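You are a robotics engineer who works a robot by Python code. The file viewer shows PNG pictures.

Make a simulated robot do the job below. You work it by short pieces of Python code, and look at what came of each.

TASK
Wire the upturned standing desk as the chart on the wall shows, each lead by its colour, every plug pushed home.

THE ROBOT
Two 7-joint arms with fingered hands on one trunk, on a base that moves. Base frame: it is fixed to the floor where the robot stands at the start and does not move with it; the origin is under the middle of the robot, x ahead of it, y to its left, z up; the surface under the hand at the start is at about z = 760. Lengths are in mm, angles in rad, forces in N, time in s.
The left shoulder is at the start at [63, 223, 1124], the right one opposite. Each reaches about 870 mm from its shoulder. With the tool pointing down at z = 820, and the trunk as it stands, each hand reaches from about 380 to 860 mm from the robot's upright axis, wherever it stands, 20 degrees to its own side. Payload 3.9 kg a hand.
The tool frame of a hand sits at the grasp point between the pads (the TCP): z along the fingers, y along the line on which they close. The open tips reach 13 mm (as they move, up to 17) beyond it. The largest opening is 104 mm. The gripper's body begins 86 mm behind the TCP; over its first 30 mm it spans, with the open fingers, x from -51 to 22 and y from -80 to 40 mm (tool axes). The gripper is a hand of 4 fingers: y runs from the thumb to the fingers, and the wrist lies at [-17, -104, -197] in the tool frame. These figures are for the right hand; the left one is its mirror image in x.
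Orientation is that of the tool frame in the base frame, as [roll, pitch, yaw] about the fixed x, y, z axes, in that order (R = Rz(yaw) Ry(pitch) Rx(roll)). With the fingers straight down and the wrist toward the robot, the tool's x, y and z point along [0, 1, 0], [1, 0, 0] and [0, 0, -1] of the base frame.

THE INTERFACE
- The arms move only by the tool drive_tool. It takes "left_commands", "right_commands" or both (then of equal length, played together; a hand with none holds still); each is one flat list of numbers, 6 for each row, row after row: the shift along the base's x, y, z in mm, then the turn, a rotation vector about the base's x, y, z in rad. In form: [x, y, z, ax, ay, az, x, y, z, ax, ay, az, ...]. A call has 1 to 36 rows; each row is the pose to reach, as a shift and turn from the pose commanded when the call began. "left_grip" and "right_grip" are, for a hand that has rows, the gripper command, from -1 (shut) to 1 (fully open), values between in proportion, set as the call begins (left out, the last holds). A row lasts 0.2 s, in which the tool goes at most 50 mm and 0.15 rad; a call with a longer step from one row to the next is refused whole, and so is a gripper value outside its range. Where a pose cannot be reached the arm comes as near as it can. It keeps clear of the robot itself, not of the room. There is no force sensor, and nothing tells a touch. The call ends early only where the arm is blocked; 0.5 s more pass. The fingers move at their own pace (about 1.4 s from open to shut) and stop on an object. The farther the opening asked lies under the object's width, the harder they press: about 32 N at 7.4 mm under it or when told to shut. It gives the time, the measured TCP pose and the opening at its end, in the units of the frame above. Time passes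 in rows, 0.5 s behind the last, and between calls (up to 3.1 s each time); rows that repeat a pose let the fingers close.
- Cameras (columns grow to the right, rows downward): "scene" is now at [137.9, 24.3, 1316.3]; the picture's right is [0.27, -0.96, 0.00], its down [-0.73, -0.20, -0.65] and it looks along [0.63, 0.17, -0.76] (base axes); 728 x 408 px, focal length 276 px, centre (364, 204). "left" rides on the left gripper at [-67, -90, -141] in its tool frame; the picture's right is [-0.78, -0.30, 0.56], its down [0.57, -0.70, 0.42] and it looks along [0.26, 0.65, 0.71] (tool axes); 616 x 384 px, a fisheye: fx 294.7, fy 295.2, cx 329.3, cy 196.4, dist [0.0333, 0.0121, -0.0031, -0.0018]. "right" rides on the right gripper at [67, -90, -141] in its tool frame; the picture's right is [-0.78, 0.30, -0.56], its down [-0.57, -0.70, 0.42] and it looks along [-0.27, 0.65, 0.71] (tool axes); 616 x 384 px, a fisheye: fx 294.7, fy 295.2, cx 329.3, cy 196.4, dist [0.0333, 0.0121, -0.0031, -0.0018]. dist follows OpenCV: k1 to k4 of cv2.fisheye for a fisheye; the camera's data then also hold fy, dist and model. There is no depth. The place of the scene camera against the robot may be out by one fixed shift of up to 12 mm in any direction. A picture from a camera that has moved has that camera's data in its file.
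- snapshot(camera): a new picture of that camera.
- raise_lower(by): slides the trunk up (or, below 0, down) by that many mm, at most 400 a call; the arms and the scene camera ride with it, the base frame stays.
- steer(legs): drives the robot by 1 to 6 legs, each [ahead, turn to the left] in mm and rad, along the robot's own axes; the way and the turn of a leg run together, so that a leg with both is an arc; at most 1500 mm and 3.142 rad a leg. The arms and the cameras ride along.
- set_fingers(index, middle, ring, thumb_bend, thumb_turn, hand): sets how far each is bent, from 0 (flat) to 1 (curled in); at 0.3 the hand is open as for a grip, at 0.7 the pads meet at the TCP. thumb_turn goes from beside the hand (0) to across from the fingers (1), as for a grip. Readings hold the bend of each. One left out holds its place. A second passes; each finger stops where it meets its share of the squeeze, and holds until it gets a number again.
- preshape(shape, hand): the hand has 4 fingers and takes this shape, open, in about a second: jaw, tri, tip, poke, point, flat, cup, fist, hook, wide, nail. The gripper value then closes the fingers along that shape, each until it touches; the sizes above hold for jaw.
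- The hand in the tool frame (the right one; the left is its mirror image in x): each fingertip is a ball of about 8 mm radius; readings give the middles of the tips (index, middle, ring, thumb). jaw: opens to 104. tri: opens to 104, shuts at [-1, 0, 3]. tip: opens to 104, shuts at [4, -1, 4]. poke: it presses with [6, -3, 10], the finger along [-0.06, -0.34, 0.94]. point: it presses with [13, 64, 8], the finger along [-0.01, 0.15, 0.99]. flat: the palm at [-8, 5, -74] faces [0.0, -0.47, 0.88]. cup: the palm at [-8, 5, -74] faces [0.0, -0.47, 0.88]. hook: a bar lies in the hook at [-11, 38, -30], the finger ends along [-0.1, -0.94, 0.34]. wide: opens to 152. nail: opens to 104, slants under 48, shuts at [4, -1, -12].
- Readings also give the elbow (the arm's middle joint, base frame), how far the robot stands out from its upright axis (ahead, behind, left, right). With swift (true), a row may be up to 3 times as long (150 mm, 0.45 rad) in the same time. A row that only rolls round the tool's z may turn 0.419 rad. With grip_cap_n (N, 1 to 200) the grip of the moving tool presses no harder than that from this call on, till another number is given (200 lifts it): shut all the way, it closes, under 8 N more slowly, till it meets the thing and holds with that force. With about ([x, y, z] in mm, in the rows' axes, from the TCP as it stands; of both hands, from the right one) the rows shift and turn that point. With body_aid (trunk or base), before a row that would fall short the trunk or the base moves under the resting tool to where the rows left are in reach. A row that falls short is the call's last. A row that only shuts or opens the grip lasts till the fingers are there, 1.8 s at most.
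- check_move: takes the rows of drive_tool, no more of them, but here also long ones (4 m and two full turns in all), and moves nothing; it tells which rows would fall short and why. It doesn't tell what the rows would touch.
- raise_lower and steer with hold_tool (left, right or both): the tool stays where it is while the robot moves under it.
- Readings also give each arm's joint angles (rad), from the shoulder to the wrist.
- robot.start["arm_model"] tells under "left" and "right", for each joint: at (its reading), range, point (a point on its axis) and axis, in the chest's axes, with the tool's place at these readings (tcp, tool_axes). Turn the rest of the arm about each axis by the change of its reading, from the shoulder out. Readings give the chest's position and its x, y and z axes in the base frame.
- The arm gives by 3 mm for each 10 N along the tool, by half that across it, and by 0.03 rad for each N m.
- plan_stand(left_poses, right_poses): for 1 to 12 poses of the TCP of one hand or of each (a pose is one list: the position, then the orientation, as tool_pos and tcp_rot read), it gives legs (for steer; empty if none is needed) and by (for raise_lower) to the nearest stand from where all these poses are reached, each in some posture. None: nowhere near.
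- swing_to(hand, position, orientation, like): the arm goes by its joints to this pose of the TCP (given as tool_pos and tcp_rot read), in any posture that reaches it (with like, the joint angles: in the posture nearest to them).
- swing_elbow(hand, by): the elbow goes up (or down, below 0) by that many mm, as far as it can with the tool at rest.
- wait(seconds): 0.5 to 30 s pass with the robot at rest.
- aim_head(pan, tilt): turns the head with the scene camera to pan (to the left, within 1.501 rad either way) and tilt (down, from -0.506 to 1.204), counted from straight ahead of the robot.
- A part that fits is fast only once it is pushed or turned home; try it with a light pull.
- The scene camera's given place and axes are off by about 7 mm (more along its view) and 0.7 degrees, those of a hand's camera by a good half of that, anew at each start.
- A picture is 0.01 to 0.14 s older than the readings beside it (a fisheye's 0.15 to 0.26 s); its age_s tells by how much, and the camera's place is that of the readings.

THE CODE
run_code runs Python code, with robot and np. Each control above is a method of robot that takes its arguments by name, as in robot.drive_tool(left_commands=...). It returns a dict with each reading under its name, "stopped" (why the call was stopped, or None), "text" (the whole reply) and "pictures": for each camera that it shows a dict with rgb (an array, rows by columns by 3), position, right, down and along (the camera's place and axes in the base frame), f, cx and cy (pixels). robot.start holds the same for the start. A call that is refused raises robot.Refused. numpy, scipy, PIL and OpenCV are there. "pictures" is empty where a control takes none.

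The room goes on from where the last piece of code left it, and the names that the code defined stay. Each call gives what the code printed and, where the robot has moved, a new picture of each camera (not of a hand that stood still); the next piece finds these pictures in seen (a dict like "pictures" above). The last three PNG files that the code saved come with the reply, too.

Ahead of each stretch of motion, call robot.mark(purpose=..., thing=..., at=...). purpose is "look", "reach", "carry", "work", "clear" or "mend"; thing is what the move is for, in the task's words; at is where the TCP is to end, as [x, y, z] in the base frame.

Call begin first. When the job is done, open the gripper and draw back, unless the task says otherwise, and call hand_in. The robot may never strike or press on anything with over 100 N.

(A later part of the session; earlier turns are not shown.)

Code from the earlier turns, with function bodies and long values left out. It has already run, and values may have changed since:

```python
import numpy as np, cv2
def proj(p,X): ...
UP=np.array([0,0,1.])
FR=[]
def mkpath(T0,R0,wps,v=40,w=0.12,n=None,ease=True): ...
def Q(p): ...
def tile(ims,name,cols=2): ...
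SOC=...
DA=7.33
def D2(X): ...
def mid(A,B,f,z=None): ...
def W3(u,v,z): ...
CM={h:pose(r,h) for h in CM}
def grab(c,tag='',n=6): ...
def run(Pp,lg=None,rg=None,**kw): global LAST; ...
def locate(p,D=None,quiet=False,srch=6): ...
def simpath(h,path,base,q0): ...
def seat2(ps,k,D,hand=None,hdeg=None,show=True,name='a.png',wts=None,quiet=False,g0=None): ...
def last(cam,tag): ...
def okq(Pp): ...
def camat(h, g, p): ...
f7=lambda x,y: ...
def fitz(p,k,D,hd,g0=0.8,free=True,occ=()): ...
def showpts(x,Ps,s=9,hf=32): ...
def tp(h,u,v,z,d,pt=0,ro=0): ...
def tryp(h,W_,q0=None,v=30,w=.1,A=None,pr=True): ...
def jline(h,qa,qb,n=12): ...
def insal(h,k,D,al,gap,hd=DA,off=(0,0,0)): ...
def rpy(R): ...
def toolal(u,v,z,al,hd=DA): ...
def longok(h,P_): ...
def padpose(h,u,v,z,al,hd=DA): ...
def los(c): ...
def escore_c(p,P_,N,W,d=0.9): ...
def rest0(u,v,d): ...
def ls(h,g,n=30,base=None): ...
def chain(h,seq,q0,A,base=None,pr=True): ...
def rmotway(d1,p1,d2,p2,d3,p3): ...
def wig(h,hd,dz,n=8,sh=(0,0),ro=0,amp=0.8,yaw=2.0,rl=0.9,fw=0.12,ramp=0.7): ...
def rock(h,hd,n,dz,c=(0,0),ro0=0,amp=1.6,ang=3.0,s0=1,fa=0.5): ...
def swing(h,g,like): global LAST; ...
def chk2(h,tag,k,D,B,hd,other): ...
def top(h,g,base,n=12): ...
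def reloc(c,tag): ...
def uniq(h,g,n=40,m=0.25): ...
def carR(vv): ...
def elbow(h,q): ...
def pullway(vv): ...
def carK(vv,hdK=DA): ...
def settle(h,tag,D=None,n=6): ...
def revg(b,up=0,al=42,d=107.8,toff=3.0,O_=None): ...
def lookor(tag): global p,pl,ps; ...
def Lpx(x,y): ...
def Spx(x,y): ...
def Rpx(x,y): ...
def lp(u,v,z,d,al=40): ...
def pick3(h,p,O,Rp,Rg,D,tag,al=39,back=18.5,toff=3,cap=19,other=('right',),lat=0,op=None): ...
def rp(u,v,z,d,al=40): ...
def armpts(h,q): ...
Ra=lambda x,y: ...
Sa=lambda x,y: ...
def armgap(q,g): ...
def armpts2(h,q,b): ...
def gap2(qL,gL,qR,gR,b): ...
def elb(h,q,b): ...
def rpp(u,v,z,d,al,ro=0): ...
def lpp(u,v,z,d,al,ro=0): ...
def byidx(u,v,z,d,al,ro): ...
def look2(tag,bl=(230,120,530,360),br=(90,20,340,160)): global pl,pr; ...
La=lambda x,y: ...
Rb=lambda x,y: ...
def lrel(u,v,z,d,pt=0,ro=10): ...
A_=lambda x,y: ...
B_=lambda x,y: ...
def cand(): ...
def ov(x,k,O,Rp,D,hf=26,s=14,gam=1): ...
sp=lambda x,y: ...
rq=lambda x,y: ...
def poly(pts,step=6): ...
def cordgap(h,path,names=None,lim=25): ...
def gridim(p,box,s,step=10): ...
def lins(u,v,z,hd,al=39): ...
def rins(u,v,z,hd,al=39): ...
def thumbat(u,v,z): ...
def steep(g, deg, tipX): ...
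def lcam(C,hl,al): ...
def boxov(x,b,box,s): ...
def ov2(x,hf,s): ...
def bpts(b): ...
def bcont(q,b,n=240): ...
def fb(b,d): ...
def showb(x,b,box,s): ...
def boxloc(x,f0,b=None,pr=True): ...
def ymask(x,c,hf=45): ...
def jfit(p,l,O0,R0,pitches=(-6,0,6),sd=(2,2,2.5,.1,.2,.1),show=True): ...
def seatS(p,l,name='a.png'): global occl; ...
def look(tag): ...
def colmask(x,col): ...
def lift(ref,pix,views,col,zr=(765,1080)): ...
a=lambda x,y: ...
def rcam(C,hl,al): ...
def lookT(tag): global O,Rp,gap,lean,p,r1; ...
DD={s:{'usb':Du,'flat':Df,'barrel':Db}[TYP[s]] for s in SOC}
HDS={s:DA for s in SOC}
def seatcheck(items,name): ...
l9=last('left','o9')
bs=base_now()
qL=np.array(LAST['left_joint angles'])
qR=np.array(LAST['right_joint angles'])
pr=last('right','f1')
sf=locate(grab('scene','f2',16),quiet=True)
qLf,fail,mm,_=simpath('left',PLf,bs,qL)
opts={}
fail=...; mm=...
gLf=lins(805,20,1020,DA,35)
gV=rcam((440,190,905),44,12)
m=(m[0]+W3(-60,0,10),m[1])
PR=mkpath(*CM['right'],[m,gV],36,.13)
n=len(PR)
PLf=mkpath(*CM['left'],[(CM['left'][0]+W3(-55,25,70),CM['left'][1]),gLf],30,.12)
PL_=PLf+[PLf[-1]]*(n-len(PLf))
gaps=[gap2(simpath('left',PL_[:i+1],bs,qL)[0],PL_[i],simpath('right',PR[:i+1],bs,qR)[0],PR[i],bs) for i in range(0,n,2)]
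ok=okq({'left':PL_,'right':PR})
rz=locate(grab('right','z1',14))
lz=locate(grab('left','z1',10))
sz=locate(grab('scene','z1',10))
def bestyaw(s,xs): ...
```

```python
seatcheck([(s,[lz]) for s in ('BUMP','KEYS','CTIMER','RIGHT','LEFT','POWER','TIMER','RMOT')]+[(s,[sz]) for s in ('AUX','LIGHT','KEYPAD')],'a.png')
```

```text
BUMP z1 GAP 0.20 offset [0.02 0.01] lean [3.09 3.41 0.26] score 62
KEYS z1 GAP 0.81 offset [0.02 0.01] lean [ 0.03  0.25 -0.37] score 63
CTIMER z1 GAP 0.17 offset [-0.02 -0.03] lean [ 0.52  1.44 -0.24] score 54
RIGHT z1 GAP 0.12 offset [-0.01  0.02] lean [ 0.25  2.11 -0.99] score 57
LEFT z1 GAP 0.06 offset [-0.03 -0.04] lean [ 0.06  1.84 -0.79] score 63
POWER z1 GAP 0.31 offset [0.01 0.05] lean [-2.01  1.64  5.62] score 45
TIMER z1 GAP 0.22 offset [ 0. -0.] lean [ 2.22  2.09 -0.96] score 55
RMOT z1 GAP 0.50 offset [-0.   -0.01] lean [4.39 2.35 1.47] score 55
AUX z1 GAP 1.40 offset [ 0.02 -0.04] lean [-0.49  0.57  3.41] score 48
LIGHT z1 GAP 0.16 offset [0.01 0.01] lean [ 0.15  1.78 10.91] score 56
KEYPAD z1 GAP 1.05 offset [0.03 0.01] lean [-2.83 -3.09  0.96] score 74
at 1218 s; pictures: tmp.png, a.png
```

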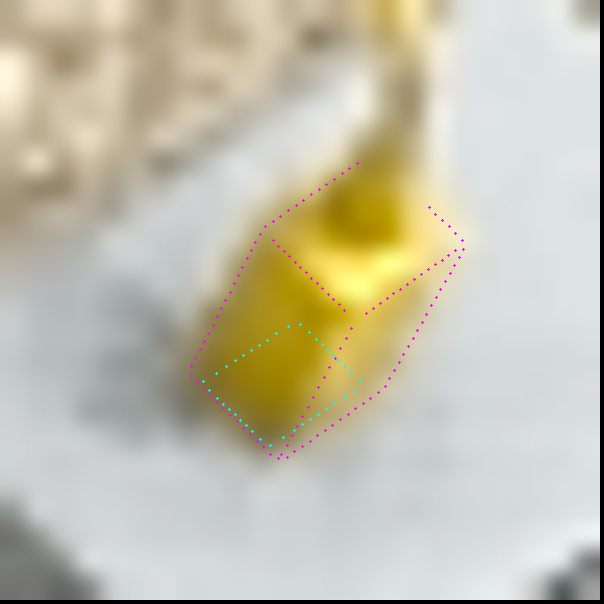

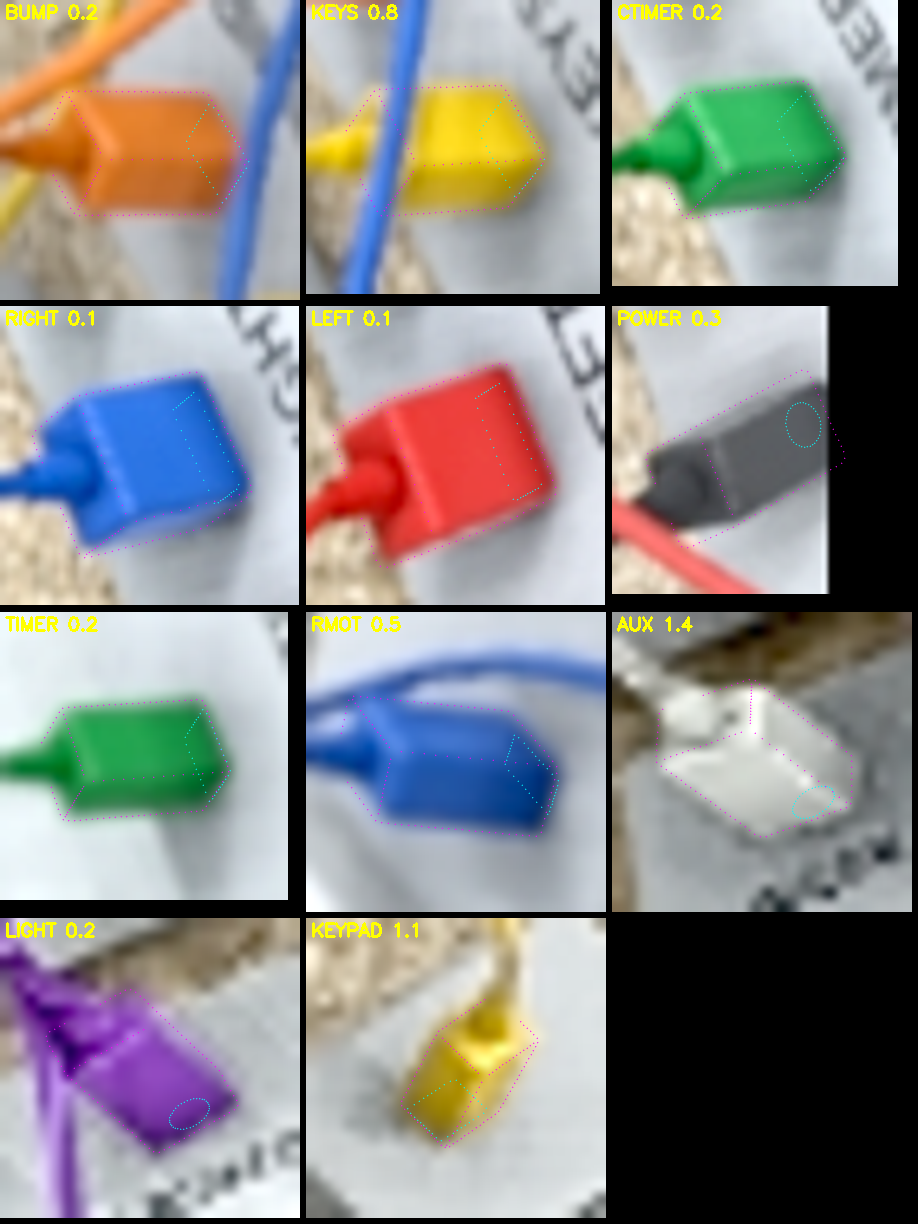

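```python
for s in ('AUX','KEYPAD'):
    print(s,[(t,round(float(seat2([last('scene',t)],s,DD[s],None,HDS[s],show=False,quiet=True)[2]),1)) for t in (('o4','o8','o9','o22','t1','f2','z1') if s=='AUX' else ('o8','t1','f1','f2','z1'))])
ims=[]
for s in ('AUX','KEYPAD'):
    for t in ('o8','f2','z1'):
        x=last('scene',t); c=proj(Q(x),SOC[s]+UP*12); ims.append(cv2.warpAffine(x['rgb'],np.array([[14,0,210-14*c[0]],[0,14,210-14*c[1]]]),(420,420),flags=cv2.INTER_CUBIC))
tile(ims,'a.png',3)
```

```text
AUX [('o4', 1.3), ('o8', 1.6), ('o9', 14.7), ('o22', 2.1), ('t1', 1.7), ('f2', 1.9), ('z1', 1.4)]
KEYPAD [('o8', 1.6), ('t1', 1.6), ('f1', 1.2), ('f2', 1.2), ('z1', 1.1)]
at 1218 s; pictures: a.png
```

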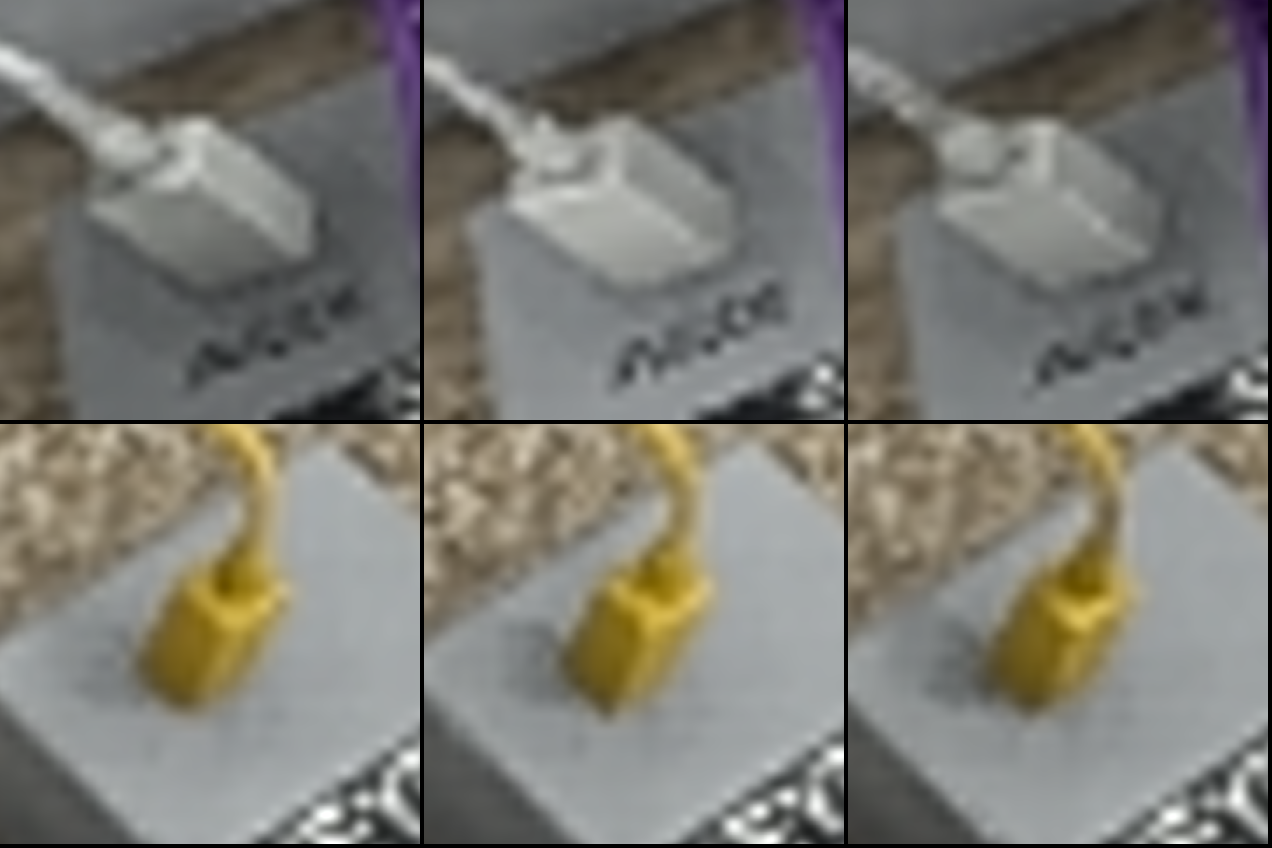

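Request:
hand_in()

```text
Handed in.
```

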